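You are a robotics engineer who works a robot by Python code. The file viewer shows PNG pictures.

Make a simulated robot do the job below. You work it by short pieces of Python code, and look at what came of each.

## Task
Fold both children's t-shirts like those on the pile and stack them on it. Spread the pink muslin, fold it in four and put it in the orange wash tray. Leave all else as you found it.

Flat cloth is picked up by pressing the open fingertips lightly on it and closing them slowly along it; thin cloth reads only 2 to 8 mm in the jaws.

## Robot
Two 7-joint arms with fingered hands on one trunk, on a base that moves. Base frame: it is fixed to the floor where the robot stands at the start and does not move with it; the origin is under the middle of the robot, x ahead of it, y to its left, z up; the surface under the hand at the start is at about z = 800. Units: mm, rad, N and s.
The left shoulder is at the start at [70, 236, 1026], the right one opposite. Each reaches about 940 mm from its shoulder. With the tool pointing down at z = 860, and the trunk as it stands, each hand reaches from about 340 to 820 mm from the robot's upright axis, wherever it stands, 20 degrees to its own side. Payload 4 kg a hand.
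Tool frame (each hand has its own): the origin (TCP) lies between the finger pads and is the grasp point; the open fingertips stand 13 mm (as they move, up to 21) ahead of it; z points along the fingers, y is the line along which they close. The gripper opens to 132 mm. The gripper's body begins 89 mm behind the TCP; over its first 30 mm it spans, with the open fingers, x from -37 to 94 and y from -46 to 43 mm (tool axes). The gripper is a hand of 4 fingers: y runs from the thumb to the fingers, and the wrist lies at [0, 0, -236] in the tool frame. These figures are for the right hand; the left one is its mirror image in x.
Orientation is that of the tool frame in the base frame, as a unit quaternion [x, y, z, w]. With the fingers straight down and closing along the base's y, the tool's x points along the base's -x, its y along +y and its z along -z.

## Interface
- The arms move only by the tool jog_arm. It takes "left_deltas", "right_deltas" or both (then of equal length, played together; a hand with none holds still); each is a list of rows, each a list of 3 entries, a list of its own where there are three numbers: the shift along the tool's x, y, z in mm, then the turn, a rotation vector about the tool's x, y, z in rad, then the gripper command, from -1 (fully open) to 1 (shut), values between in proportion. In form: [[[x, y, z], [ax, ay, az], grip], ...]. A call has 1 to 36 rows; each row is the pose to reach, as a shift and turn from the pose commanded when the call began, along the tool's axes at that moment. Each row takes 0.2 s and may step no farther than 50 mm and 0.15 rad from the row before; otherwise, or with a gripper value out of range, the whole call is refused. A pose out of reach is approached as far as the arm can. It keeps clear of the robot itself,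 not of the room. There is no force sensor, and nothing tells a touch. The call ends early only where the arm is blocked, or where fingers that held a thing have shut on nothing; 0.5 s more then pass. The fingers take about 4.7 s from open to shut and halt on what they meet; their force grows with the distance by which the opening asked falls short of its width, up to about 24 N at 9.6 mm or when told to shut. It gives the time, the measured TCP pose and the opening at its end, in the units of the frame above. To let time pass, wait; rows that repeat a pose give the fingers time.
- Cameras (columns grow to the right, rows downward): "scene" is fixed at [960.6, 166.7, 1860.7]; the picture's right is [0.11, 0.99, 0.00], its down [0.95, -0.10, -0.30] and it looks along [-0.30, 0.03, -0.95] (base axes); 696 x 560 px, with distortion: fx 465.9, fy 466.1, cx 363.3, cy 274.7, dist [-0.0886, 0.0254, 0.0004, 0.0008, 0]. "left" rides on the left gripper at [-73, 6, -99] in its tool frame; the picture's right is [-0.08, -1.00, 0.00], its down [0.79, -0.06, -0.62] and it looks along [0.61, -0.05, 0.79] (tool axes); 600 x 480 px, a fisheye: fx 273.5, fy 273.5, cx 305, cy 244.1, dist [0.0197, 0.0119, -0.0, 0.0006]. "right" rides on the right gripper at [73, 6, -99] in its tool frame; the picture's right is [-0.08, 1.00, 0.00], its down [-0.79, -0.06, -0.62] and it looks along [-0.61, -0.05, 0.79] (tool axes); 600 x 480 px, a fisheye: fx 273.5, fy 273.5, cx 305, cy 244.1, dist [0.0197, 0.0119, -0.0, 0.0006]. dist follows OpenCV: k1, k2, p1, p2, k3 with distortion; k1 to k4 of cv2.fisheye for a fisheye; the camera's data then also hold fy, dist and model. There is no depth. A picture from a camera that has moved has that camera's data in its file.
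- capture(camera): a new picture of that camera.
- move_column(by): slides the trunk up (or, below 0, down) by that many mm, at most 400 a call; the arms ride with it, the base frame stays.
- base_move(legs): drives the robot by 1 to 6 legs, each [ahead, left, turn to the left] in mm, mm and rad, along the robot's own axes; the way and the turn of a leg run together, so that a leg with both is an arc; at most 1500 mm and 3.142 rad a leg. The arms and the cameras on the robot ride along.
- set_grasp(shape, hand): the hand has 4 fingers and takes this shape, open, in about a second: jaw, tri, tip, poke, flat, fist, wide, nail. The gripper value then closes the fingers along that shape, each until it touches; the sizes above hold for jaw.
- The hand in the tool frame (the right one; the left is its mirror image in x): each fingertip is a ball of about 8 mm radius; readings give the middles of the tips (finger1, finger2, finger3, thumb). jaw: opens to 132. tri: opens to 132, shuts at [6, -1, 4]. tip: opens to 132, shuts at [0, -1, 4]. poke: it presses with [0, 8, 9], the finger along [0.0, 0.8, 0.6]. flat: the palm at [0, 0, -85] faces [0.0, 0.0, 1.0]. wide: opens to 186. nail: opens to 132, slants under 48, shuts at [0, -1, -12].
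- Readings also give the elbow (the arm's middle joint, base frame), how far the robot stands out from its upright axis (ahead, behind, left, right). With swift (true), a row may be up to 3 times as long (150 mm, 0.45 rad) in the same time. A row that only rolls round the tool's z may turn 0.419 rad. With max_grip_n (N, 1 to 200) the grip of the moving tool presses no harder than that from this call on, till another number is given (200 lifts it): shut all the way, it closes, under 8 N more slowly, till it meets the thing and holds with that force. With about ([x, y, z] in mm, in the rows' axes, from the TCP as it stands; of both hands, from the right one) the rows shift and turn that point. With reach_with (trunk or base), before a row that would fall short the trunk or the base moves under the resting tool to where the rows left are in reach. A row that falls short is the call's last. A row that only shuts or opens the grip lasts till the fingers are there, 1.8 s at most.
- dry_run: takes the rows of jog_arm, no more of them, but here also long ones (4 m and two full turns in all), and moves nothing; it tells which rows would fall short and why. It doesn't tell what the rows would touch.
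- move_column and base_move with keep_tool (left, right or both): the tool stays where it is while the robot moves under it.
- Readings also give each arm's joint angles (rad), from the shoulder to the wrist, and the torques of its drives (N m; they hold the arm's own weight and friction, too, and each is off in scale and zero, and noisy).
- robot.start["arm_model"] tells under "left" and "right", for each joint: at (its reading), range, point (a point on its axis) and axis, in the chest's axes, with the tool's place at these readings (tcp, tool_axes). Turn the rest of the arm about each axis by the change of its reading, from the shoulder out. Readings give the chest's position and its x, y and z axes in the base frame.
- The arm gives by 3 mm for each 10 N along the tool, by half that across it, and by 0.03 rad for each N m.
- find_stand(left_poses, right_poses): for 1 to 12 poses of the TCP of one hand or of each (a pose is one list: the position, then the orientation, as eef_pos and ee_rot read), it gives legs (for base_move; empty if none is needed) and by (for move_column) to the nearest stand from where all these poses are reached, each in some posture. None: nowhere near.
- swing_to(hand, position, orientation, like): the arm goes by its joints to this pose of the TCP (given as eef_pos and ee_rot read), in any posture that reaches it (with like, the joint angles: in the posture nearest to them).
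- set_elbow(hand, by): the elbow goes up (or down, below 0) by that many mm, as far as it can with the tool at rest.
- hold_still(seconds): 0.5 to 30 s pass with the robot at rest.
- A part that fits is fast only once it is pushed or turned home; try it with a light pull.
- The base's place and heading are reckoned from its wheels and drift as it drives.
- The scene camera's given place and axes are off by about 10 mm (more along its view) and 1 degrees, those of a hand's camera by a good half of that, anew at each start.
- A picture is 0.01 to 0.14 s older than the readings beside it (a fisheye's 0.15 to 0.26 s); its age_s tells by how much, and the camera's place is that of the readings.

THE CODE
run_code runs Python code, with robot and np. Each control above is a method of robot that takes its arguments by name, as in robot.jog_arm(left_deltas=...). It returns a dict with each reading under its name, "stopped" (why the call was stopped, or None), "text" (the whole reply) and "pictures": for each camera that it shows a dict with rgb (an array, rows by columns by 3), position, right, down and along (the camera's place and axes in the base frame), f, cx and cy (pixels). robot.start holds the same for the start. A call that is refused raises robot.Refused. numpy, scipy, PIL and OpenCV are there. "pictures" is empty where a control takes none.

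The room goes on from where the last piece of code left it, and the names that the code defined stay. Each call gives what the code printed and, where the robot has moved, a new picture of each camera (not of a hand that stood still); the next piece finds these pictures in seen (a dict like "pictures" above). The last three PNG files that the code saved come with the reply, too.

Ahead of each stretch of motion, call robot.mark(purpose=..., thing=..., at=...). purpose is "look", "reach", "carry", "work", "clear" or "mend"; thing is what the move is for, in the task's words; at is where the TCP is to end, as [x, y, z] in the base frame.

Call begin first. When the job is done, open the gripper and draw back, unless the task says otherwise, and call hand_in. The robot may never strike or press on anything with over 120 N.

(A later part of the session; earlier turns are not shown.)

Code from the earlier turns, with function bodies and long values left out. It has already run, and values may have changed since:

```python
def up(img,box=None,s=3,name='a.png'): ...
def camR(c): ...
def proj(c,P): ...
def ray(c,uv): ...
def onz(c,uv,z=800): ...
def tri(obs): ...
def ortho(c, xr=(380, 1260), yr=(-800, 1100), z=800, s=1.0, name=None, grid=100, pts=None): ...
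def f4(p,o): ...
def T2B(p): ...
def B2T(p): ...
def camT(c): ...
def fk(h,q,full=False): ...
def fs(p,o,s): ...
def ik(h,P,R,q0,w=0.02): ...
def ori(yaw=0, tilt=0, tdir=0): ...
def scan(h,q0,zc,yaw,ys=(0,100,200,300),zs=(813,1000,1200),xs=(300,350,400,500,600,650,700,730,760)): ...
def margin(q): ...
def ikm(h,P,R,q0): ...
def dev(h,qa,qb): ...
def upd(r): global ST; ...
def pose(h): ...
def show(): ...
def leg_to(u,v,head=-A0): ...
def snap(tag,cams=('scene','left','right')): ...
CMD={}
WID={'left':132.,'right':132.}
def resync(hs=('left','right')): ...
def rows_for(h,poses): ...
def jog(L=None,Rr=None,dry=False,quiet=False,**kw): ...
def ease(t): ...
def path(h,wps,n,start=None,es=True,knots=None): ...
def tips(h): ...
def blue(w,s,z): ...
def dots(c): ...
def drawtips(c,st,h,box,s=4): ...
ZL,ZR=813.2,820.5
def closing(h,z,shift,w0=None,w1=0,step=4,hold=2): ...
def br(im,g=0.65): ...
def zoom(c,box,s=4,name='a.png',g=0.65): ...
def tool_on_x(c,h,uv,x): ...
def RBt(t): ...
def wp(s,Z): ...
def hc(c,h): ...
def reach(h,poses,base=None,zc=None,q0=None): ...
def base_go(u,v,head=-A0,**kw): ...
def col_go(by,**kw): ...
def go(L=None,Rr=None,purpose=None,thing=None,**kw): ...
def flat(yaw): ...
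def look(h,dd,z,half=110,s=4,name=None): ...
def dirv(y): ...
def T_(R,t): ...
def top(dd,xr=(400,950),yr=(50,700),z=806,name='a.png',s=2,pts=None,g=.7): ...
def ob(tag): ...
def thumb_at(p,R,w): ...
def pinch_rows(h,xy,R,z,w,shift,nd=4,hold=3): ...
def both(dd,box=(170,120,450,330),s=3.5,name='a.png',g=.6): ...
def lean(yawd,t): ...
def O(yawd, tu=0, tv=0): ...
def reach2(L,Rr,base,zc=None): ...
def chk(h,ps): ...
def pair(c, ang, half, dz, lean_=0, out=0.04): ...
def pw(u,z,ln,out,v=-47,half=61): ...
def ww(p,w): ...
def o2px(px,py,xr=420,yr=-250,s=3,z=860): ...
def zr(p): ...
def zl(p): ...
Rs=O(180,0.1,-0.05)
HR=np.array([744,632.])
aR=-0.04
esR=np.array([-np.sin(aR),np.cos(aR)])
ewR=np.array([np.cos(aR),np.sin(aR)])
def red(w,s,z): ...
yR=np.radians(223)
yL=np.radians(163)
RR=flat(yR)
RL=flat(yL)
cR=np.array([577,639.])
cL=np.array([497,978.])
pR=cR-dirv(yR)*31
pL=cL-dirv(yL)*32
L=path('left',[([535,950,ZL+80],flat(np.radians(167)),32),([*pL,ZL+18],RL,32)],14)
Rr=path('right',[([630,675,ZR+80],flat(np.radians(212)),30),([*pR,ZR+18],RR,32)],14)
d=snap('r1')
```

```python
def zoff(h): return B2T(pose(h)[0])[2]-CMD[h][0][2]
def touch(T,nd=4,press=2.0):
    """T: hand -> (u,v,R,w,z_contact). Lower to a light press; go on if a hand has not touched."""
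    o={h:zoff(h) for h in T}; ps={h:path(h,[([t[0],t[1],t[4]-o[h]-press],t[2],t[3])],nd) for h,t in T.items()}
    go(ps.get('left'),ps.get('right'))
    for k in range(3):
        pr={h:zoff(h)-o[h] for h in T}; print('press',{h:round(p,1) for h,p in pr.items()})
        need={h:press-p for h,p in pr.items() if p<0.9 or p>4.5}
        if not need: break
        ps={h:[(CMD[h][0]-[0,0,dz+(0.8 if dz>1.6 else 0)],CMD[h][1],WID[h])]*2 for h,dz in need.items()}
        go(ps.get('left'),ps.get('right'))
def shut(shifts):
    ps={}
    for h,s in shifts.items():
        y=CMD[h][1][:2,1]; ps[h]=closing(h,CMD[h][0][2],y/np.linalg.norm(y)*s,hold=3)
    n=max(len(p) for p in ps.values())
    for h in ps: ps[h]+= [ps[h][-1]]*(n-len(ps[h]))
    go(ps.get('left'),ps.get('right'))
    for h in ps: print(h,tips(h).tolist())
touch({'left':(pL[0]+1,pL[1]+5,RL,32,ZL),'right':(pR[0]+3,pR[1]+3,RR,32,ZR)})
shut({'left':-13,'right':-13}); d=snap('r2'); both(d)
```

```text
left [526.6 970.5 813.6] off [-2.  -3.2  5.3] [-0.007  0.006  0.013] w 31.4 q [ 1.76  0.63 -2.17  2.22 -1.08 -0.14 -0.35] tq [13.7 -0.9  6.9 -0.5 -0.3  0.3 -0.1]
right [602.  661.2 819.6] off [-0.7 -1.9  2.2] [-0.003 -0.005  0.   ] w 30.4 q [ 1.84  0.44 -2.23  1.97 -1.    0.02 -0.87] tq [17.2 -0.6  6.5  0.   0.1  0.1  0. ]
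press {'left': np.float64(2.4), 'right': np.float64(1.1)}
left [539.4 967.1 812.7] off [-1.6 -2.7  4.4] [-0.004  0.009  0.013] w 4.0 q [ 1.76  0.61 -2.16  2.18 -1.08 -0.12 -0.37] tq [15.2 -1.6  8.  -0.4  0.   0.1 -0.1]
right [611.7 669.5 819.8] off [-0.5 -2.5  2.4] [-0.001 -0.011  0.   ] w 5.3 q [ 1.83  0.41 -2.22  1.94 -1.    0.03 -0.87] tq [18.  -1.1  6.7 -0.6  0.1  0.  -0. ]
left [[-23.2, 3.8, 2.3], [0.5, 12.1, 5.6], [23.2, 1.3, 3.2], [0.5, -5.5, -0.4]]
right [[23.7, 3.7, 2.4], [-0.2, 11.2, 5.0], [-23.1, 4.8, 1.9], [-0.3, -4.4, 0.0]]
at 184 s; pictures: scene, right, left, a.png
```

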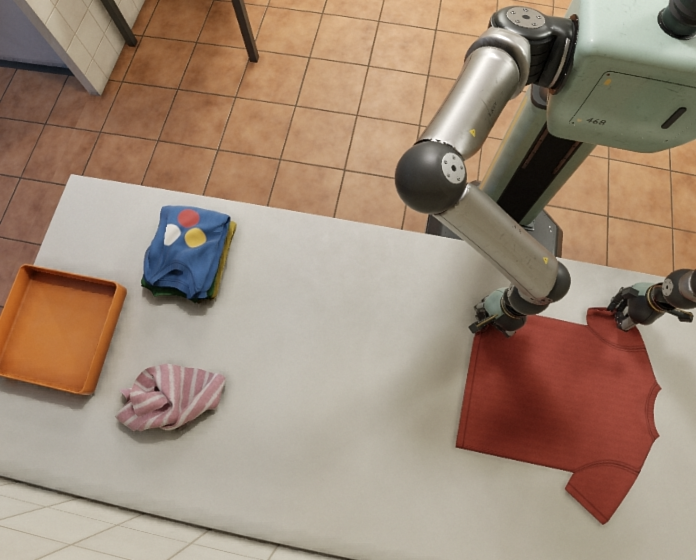

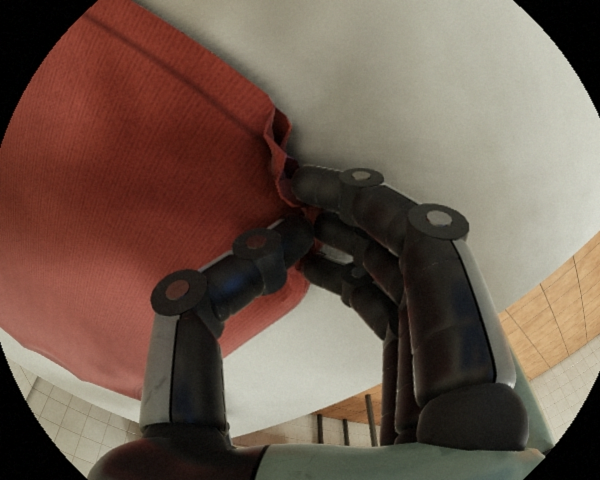

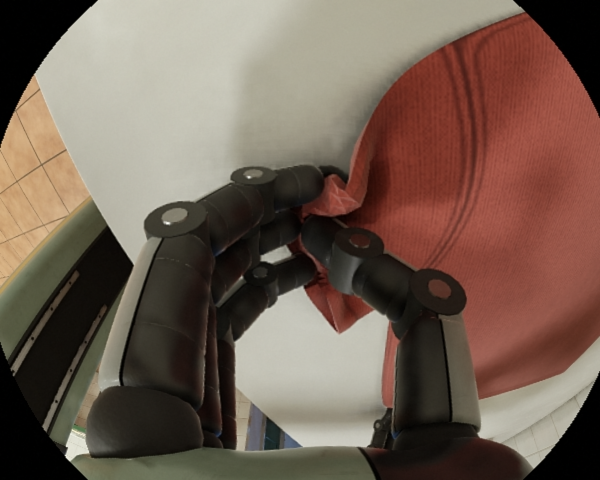

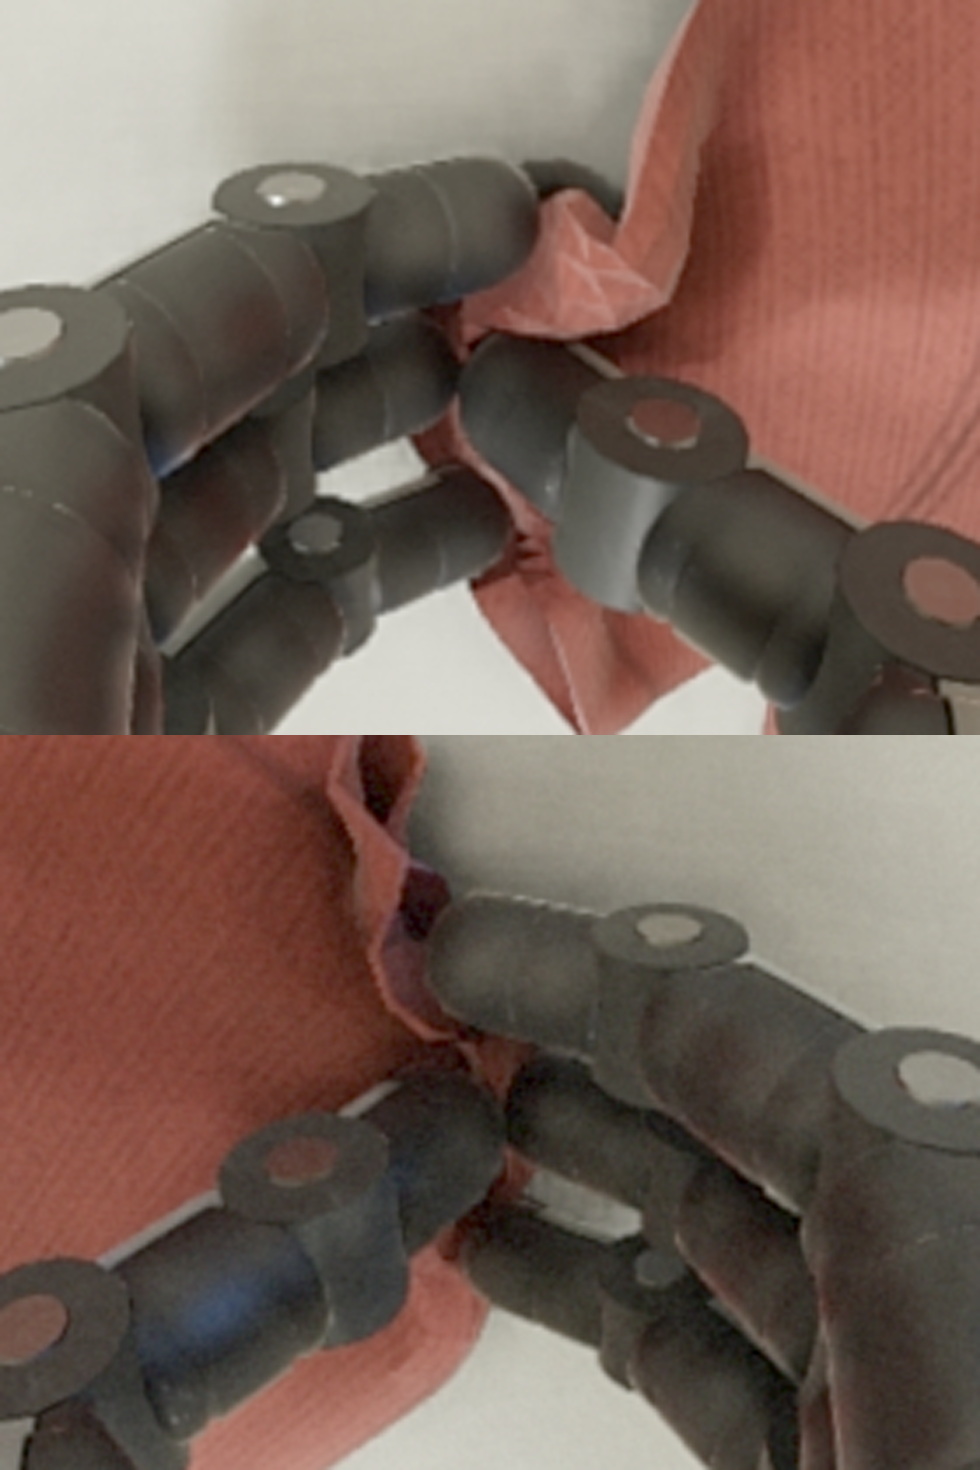

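```python
L=path('left',[([556,968,ZL+50],O(168),0),([595,966,ZL+98],O(174),0),([655,964,ZL+120],O(181),0)],11)
Rr=path('right',[([616,670,ZR+18],O(212),0),([628,669,ZR+35],O(196),0),([645,668,ZR+43],O(178),0)],11)
r=go(L,Rr,'work','red t-shirt'); d=snap('r3'); both(d,box=(150,80,470,360),s=2.6)
```

```text
left [654.1 962.8 935.5] off [-0.9 -1.2  2.3] [-0.003  0.002  0.01 ] w 0.0 q [ 1.96  0.58 -2.02  1.9  -1.25  0.24 -0.25] tq [18.  -1.5  9.7 -3.3  0.   0.1 -0.1]
right [643.8 665.9 865.1] off [-1.2 -2.1  1.6] [-0.002 -0.009  0.004] w 0.0 q [ 1.86  0.47 -2.1   1.88 -1.12  0.11 -0.17] tq [19.6 -0.4  7.6 -0.9  0.   0.  -0. ]
at 187 s; pictures: scene, right, left, a.png
```

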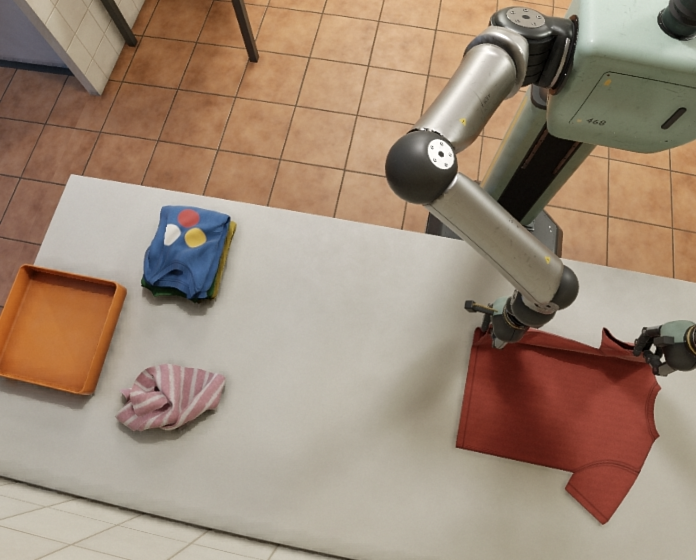

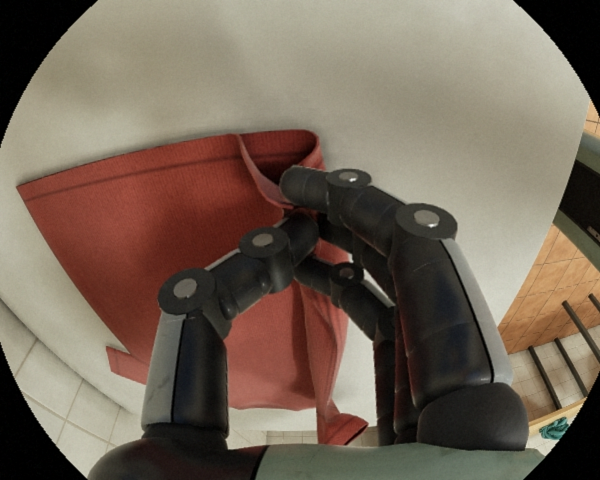

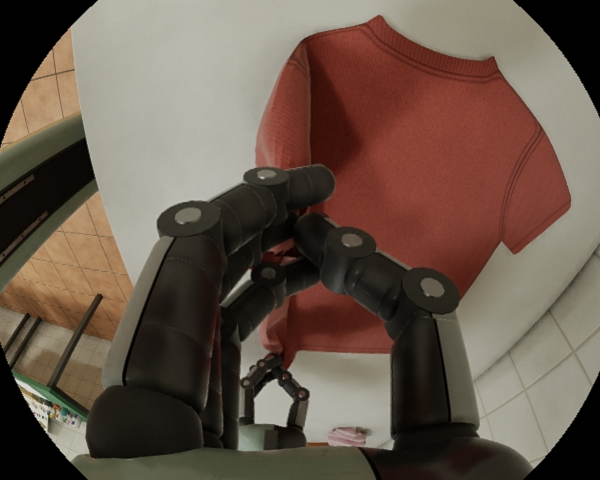

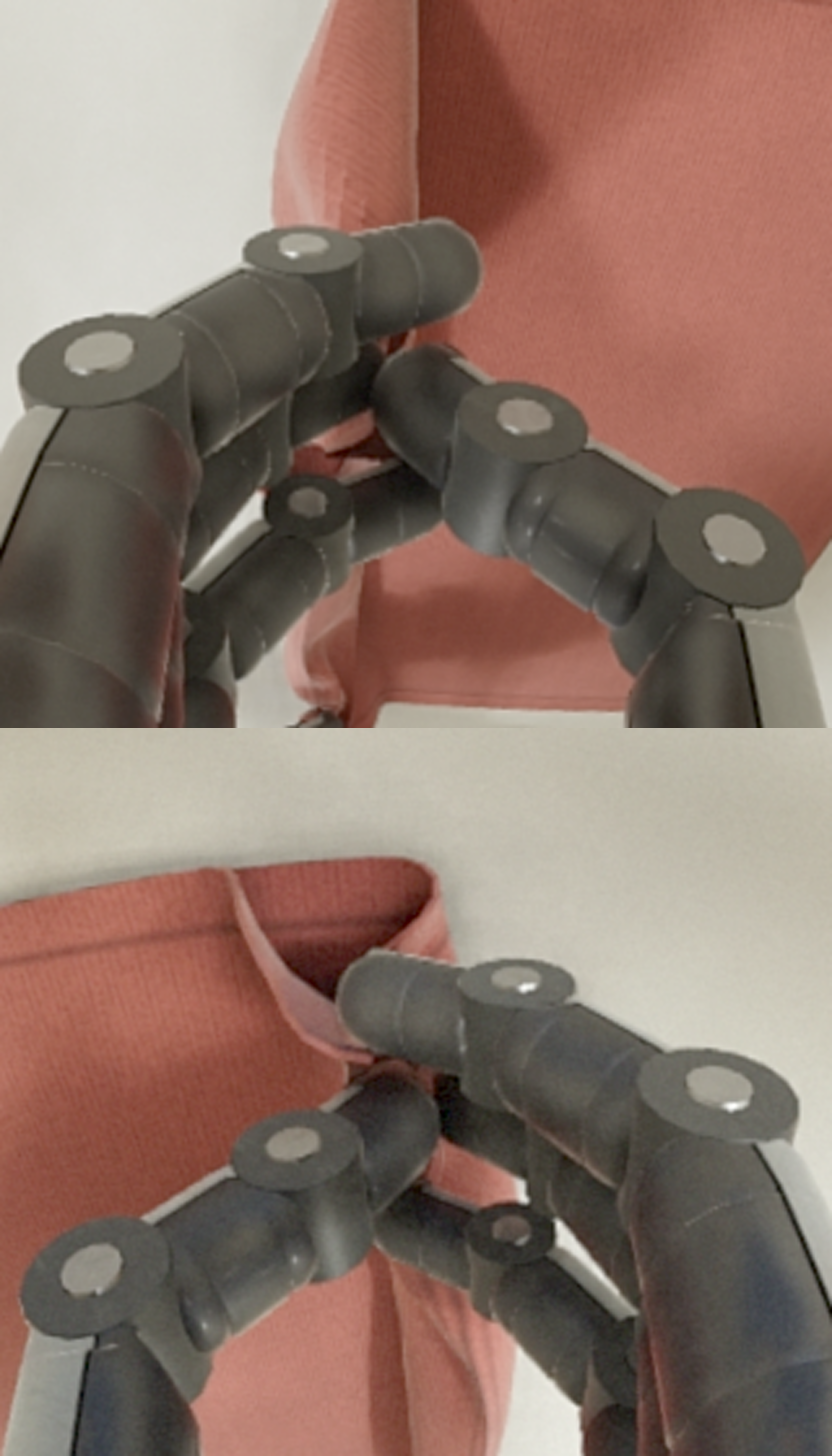

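```python
L=path('left',[([715,962,ZL+100],O(187),0),([760,960,ZL+55],O(192),0),([778,959,ZL+9],O(195),0)],11)
Rr=path('right',[([664,667,ZR+38],O(162),0),([680,666,ZR+25],O(147),0),([690,665,ZR+8],O(137),0)],11)
r=go(L,Rr,'work','red t-shirt'); d=snap('r4'); top(d,name='c.png',xr=(550,1050),yr=(600,1150),s=2.2)
```

```text
left [776.8 958.4 823.9] off [-1.2 -0.6  1.7] [0.    0.009 0.006] w 0.0 q [ 1.7   0.31 -2.13  1.24 -1.11  0.29 -0.34] tq [22.5 -0.   8.5 -3.6  0.   0.1 -0. ]
right [689.4 662.4 830.4] off [-0.6 -2.6  1.9] [-0.002 -0.008  0.002] w 0.0 q [ 1.73  0.43 -2.06  1.66 -1.14  0.1   0.39] tq [20.8 -0.1  8.1 -0.8  0.   0.  -0.1]
at 193 s; pictures: scene, right, left, c.png
```

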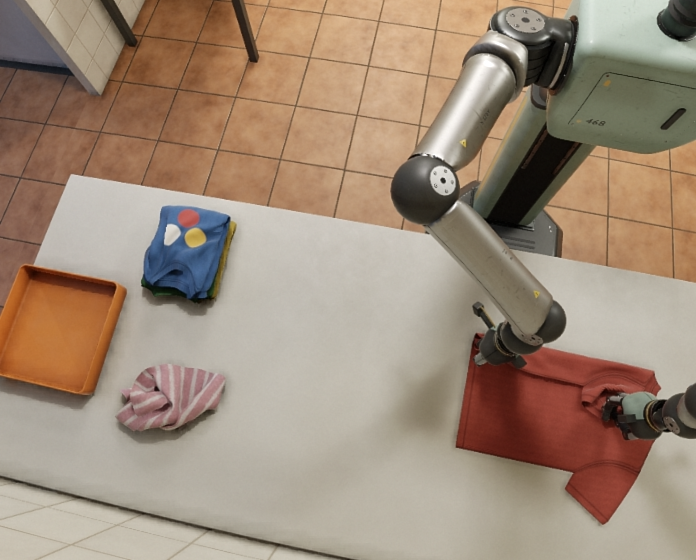

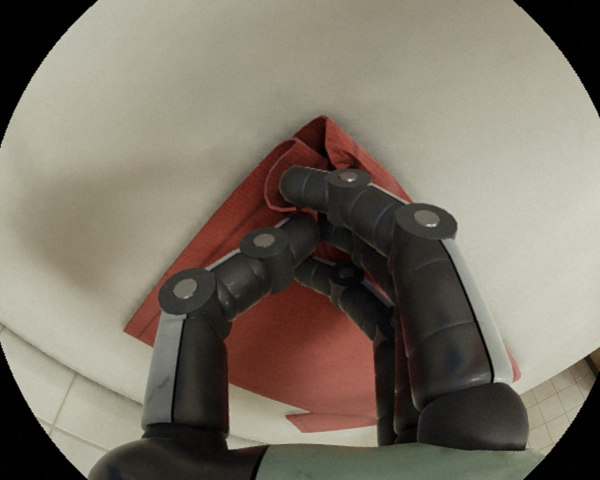

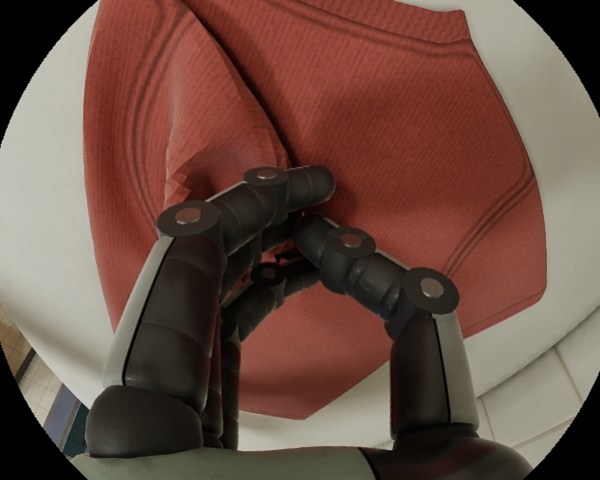

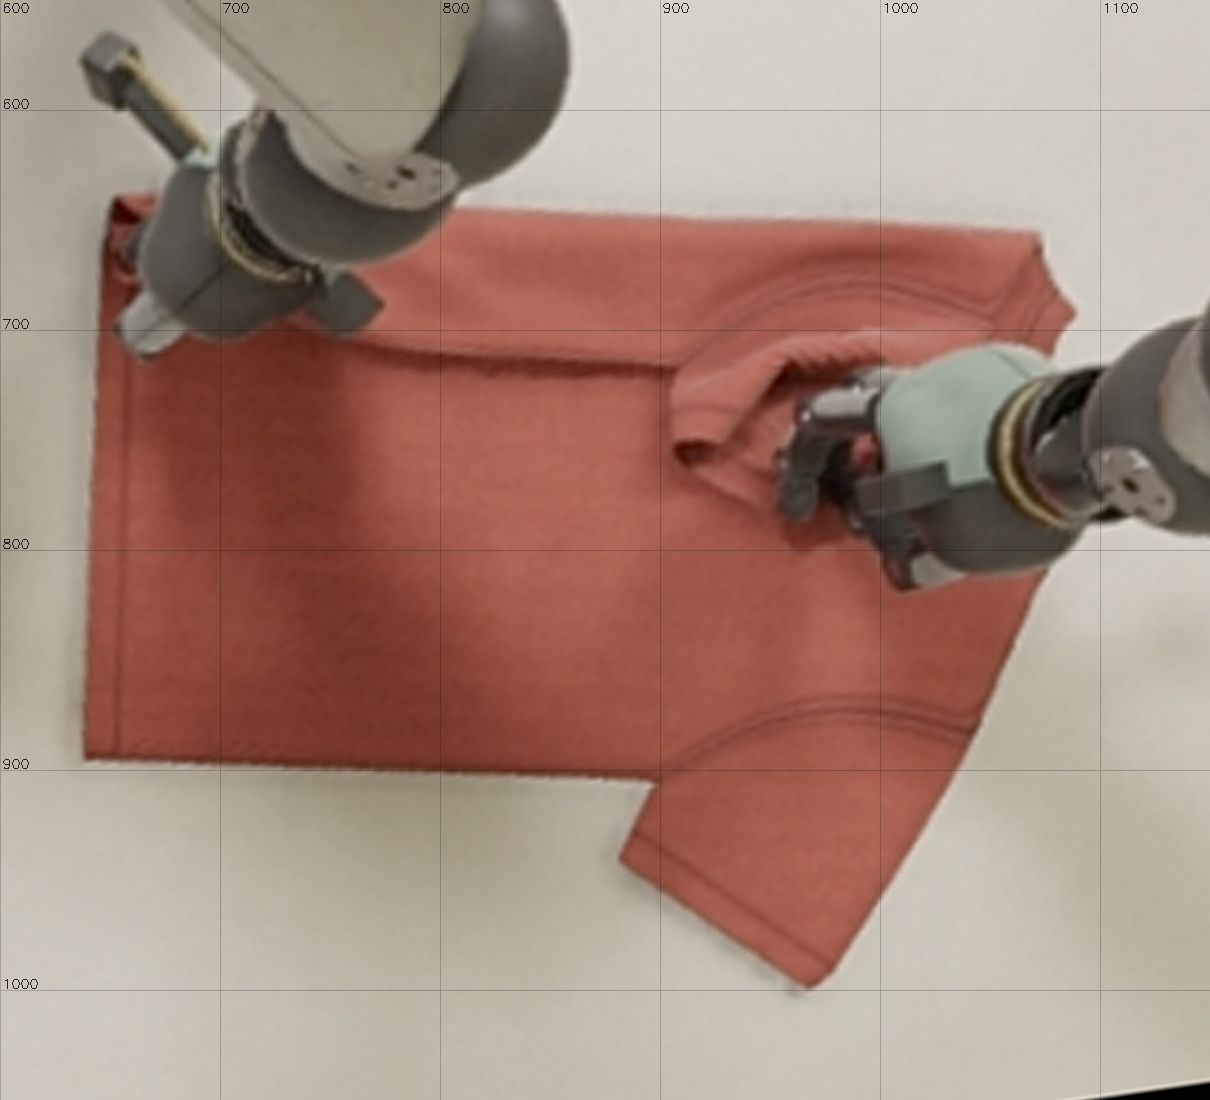

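```python
L=path('left',[([784,960,ZL+6],O(195),24),([838,972,ZL+5],O(195),28),([848,974,ZL+25],O(195),30),([835,968,ZL+60],O(195),32)],17,knots=[0,.3,.7,.83,1],es=False)
Rr=path('right',[([695,661,ZR+5],O(137),24),([735,624,ZR+4],O(137),28),([745,618,ZR+25],O(136),30),([748,635,ZR+60],O(135),32)],17,knots=[0,.3,.7,.83,1],es=False)
r=go(L,Rr,'clear','red t-shirt'); d=snap('r5'); top(d,name='c.png',xr=(550,1050),yr=(600,1150),s=2.2)
```

```text
left [834.6 968.7 874.7] off [-0.4  0.7  1.5] [0.002 0.008 0.006] w 31.0 q [ 1.74  0.17 -2.2   0.9  -1.18  0.5  -0.52] tq [22.7 -1.   6.7 -5.3 -0.1  0.2 -0.1]
right [746.3 632.3 883.2] off [-1.7 -2.7  2.7] [-0.006 -0.006  0.006] w 30.7 q [ 1.82  0.42 -2.06  1.46 -1.2   0.25  0.25] tq [22.6 -1.1  7.4 -2.2  0.   0.2 -0.1]
at 197 s; pictures: scene, right, left, c.png
```

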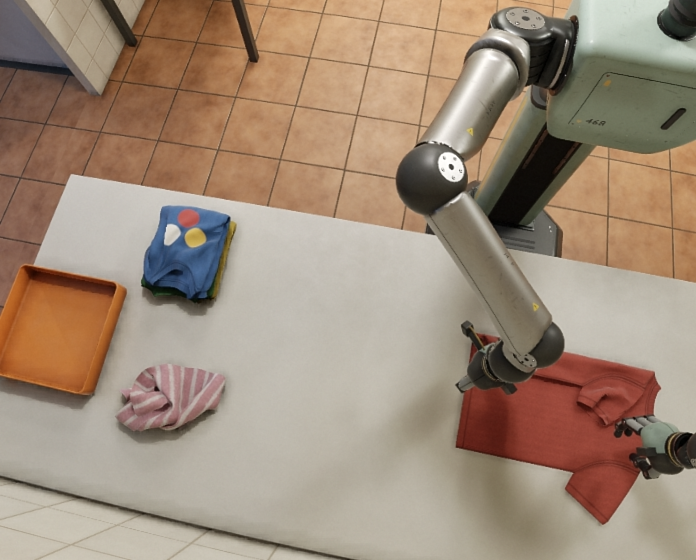

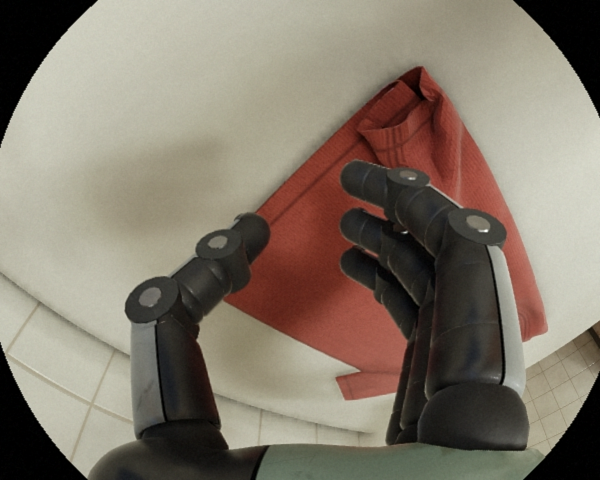

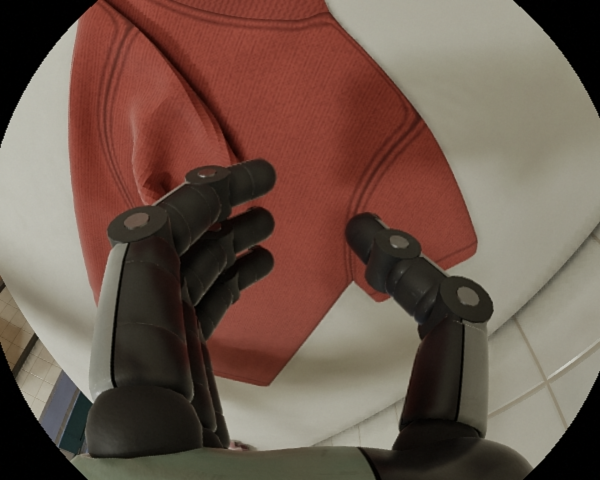

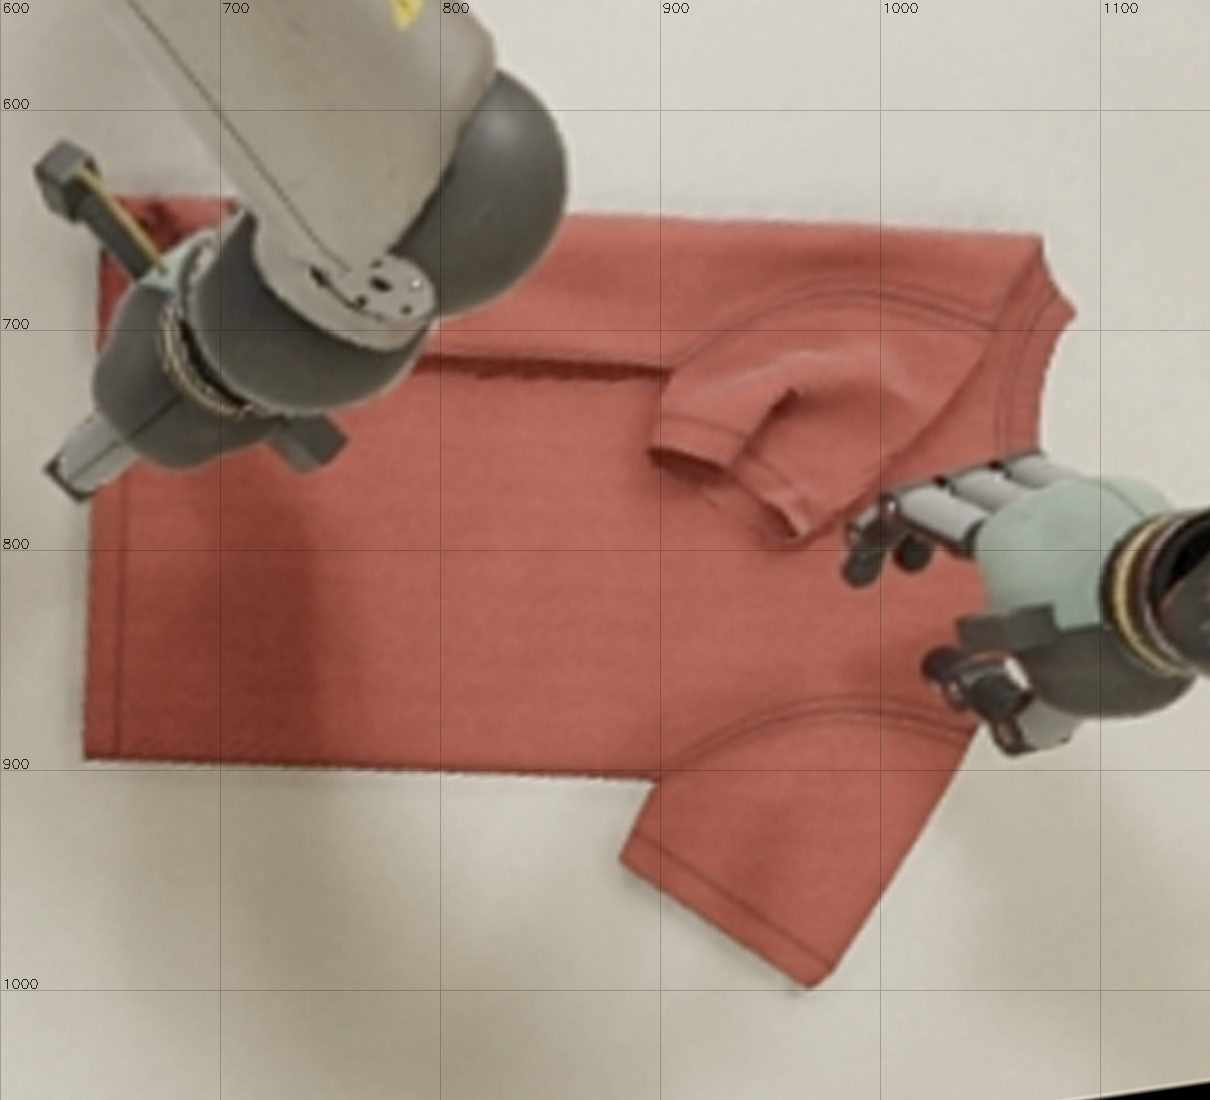

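```python
robot.mark(purpose='reach',thing='red t-shirt',at=T2B([880,645,ZR]).round(0).tolist())
base_go(293,792)
yR=np.radians(133); yL=np.radians(193); RR=flat(yR); RL=flat(yL)
L=path('left',[([974,946,ZL+16],RL,32)],6); Rr=path('right',[([880,646,ZR+16],RR,32)],6)
r=go(L,Rr,'reach','red t-shirt'); d=snap('r6')
look('left',d,ZL-13,name='a.png',half=80,s=5); look('right',d,ZR-13,name='b.png',half=80,s=5)
```

```text
base [295.3 794.9   0. ] -0.002
left [972.7 946.7 831.9] off [-1.3  0.7  2.7] [0.004 0.007 0.01 ] w 31.0 q [ 1.66  0.13 -2.22  0.85 -1.14  0.48 -0.53] tq [23.9  0.1  6.4 -4.8 -0.   0.1  0. ]
right [877.6 643.3 839.5] off [-2.4 -2.7  3. ] [-0.008 -0.009  0.006] w 30.7 q [ 1.73  0.39 -2.06  1.47 -1.16  0.18  0.32] tq [22.4 -0.1  7.7 -1.5  0.   0.1  0. ]
at 201 s; pictures: scene, right, left, a.png, b.png
```

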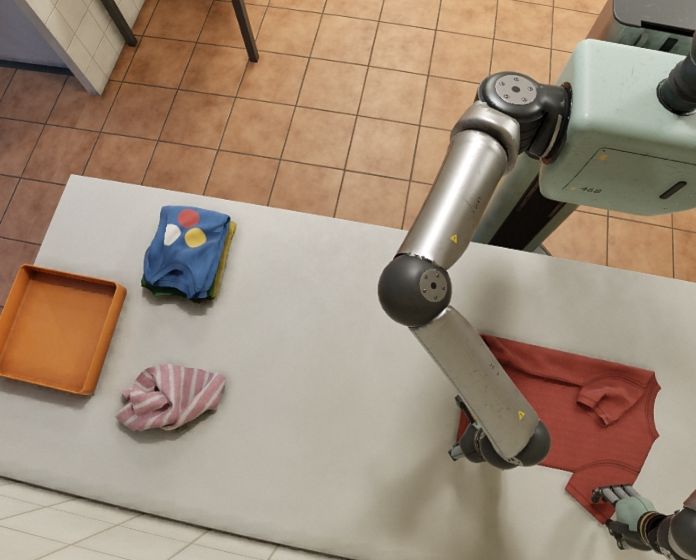

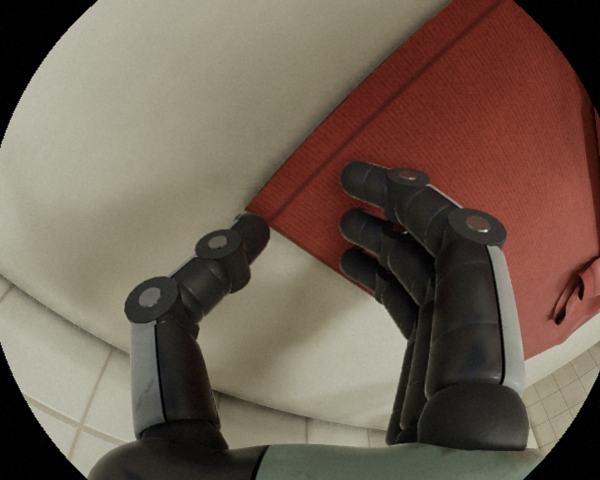

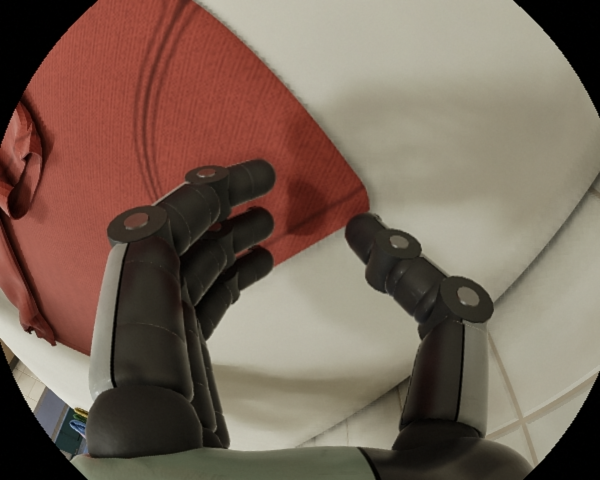

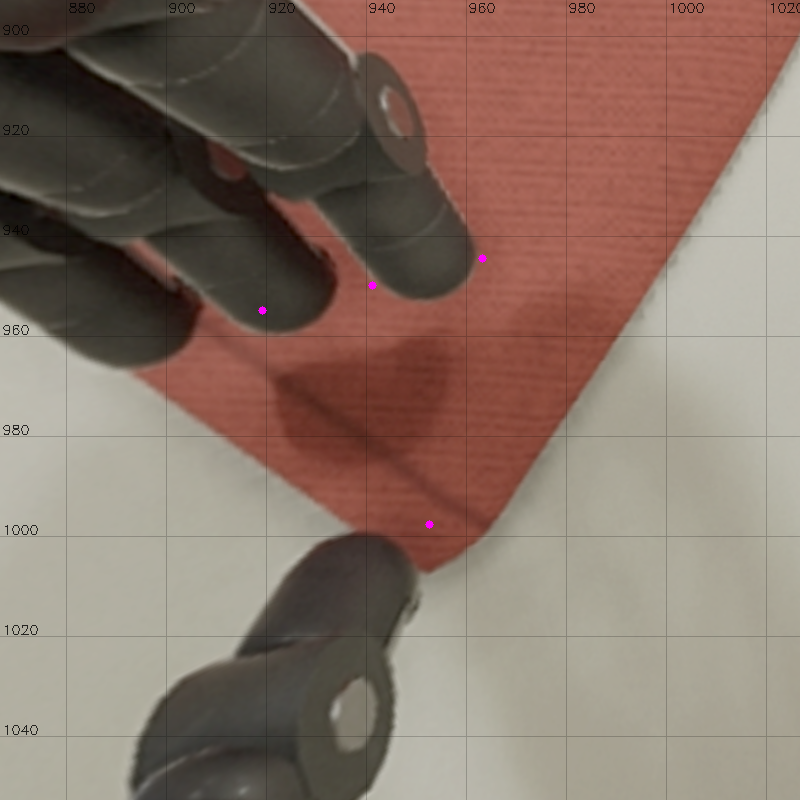

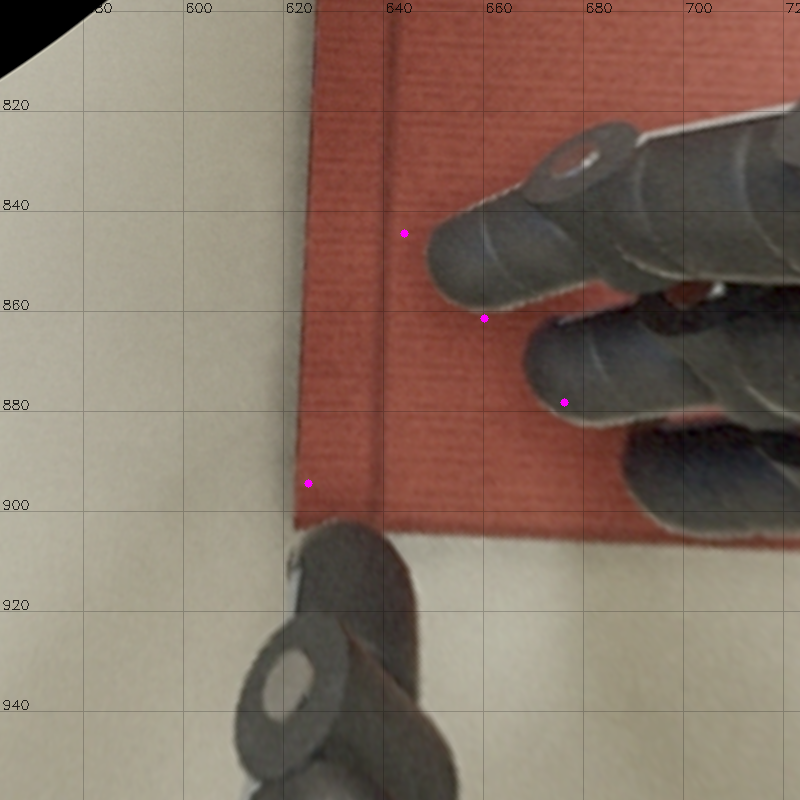

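```python
touch({'left':(975,947,RL,32,ZL),'right':(882,649,RR,32,ZR)})
shut({'left':13,'right':13}); d=snap('r7'); both(d)
print(onz(camT(d['scene']),[(655,371),(661,388)],806))
top(d,name='c.png',xr=(550,1050),yr=(600,1150),s=2.2)
```

```text
left [972.4 947.8 813.5] off [-2.6  0.8  5. ] [0.003 0.005 0.009] w 31.4 q [ 1.62  0.11 -2.23  0.81 -1.11  0.48 -0.54] tq [21.8 -1.3  5.5 -4.7 -0.1  0.2 -0.2]
right [879.7 645.8 821.2] off [-2.3 -3.2  5.7] [-0.007 -0.01   0.006] w 31.0 q [ 1.69  0.38 -2.07  1.43 -1.13  0.17  0.3 ] tq [19.  -1.7  6.6 -1.2  0.3  0.2 -0. ]
press {'left': np.float64(2.3), 'right': np.float64(2.7)}
left [960.3 945.3 812.2] off [-2.1  1.2  3.7] [0.004 0.007 0.01 ] w 5.0 q [ 1.63  0.16 -2.19  0.91 -1.12  0.42 -0.5 ] tq [22.  -1.4  6.4 -3.9 -0.2  0.3 -0.1]
right [871.1 654.9 820.2] off [-2.1 -3.6  4.7] [-0.007 -0.01   0.006] w 2.6 q [ 1.69  0.37 -2.05  1.46 -1.14  0.15  0.34] tq [19.6 -0.8  6.4 -1.1 -0.   0.2 -0. ]
left [[-22.7, 4.0, 3.0], [-0.6, 12.5, 4.8], [23.5, 3.8, 2.3], [0.1, -4.7, -0.1]]
right [[22.6, 3.6, 1.9], [-0.3, 9.8, 3.9], [-23.1, 2.9, 1.6], [0.6, -2.7, 0.2]]
[[ 655.7195307  1075.31651484  806.        ]
 [ 692.28277608 1089.95940165  806.        ]]
at 205 s; pictures: scene, right, left, a.png, c.png
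```

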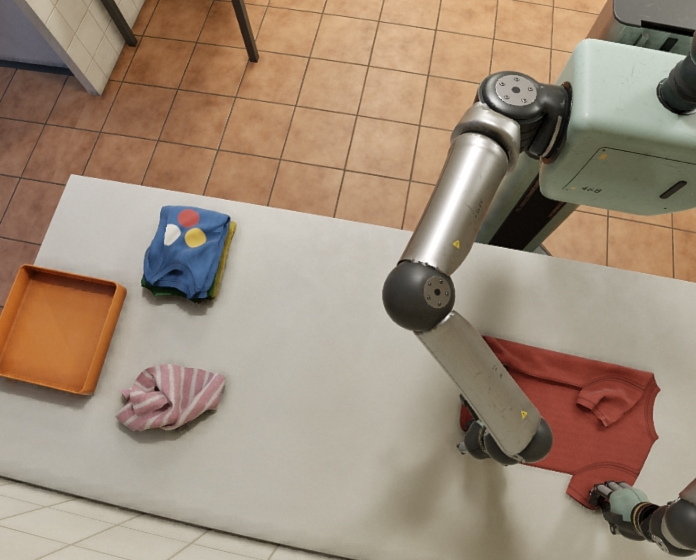

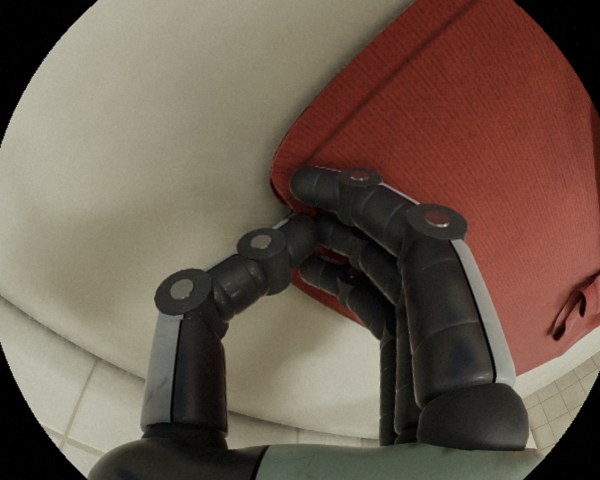

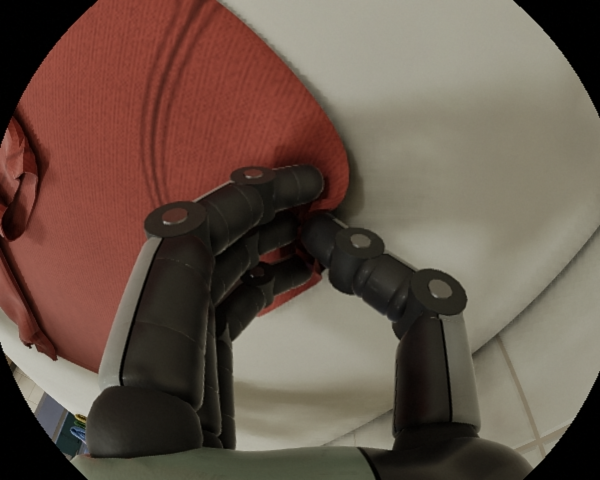

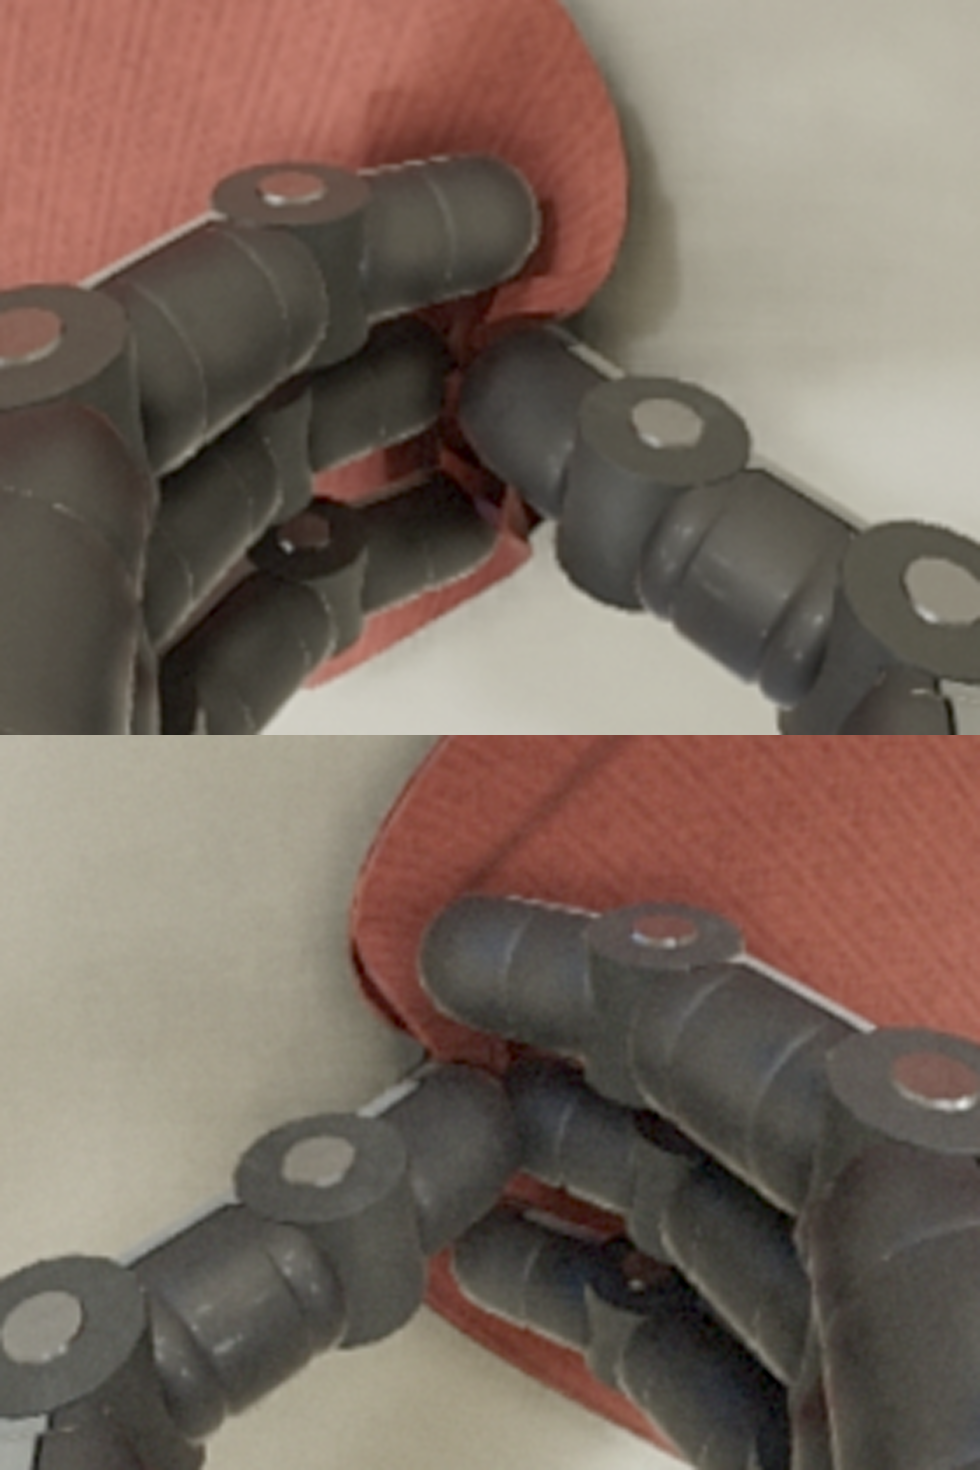

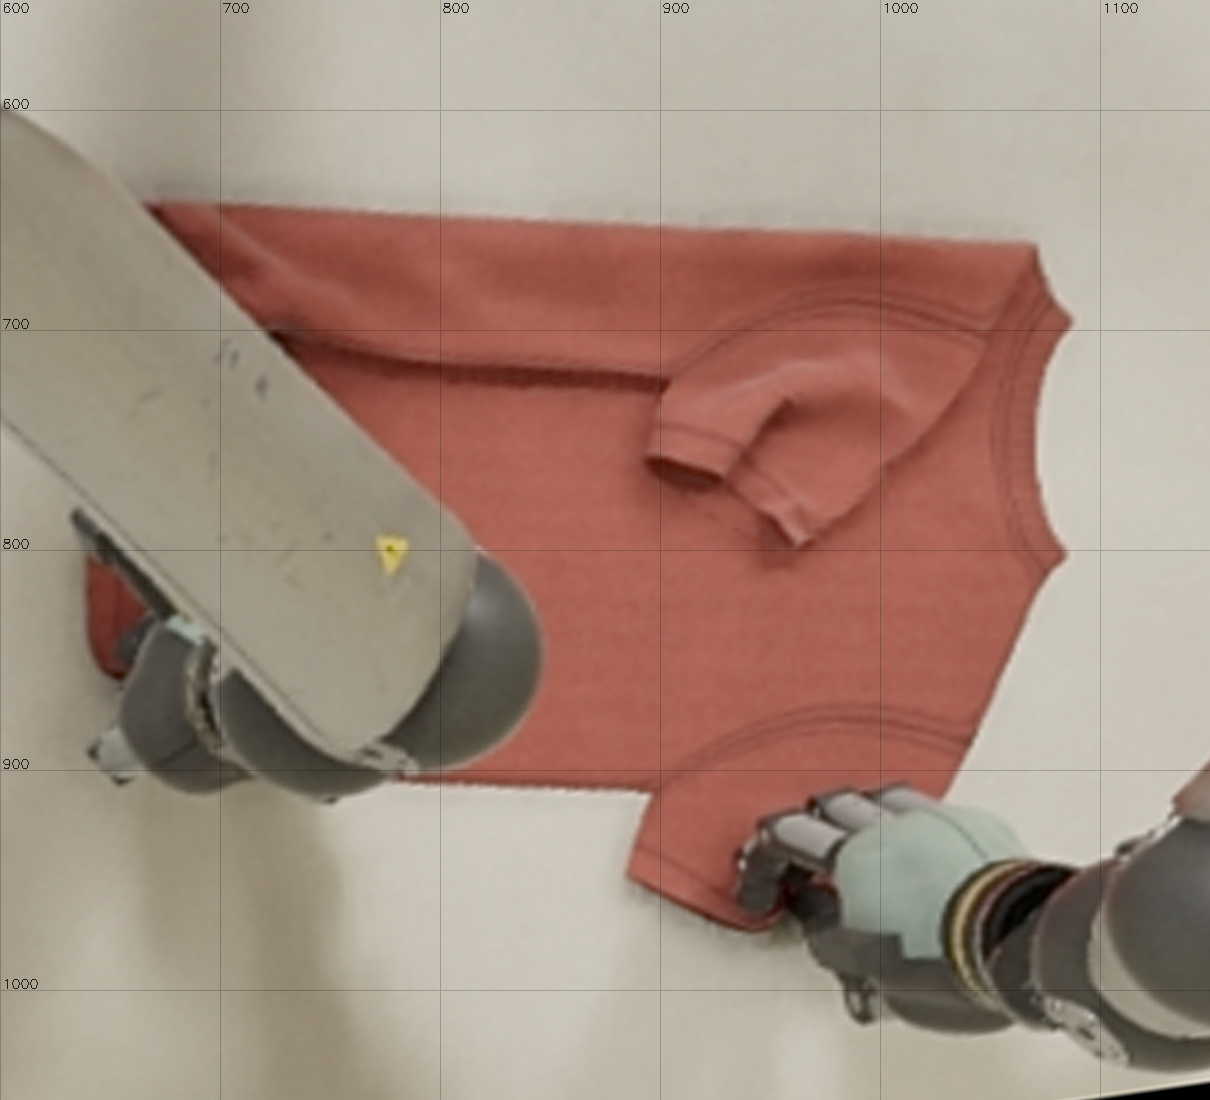

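```python
L=path('left',[([946,945,ZL+50],O(191),0),([906,946,ZL+98],O(187),0),([846,948,ZL+120],O(180),0),([786,950,ZL+100],O(174),0),([743,951,ZL+58],O(170),0),([726,952,ZL+14],O(167),0)],21)
Rr=path('right',[([868,659,ZR+18],O(145),0),([852,659,ZR+35],O(162),0),([833,660,ZR+43],O(180),0),([814,660,ZR+38],O(197),0),([799,661,ZR+25],O(212),0),([789,661,ZR+7],O(223),0)],21)
r=go(L,Rr,'work','red t-shirt'); d=snap('r8'); top(d,name='c.png',xr=(550,1050),yr=(600,1150),s=2.2)
```

```text
STOPPED: stopped in row 13 (right hand): the held thing left the tool; the commanded pose is now the measured one
left [817.8 949.3 932.7] off [ 91.8  -2.7 105.5] [0.003 0.003 0.191] w 0.0 q [ 1.95  0.52 -2.02  1.81 -1.25  0.26 -0.35] tq [18.3 -2.1  9.5 -3.5 -0.   0.2 -0.1]
right [822.3 657.1 865.4] off [33.3 -3.9 37.9] [-0.005 -0.009 -0.628] w 0.0 q [ 1.87  0.42 -2.15  1.75 -1.09  0.18 -0.4 ] tq [20.9 -0.4  7.8 -1.4 -0.1  0.2 -0. ]
at 208 s; pictures: scene, right, left, c.png
```

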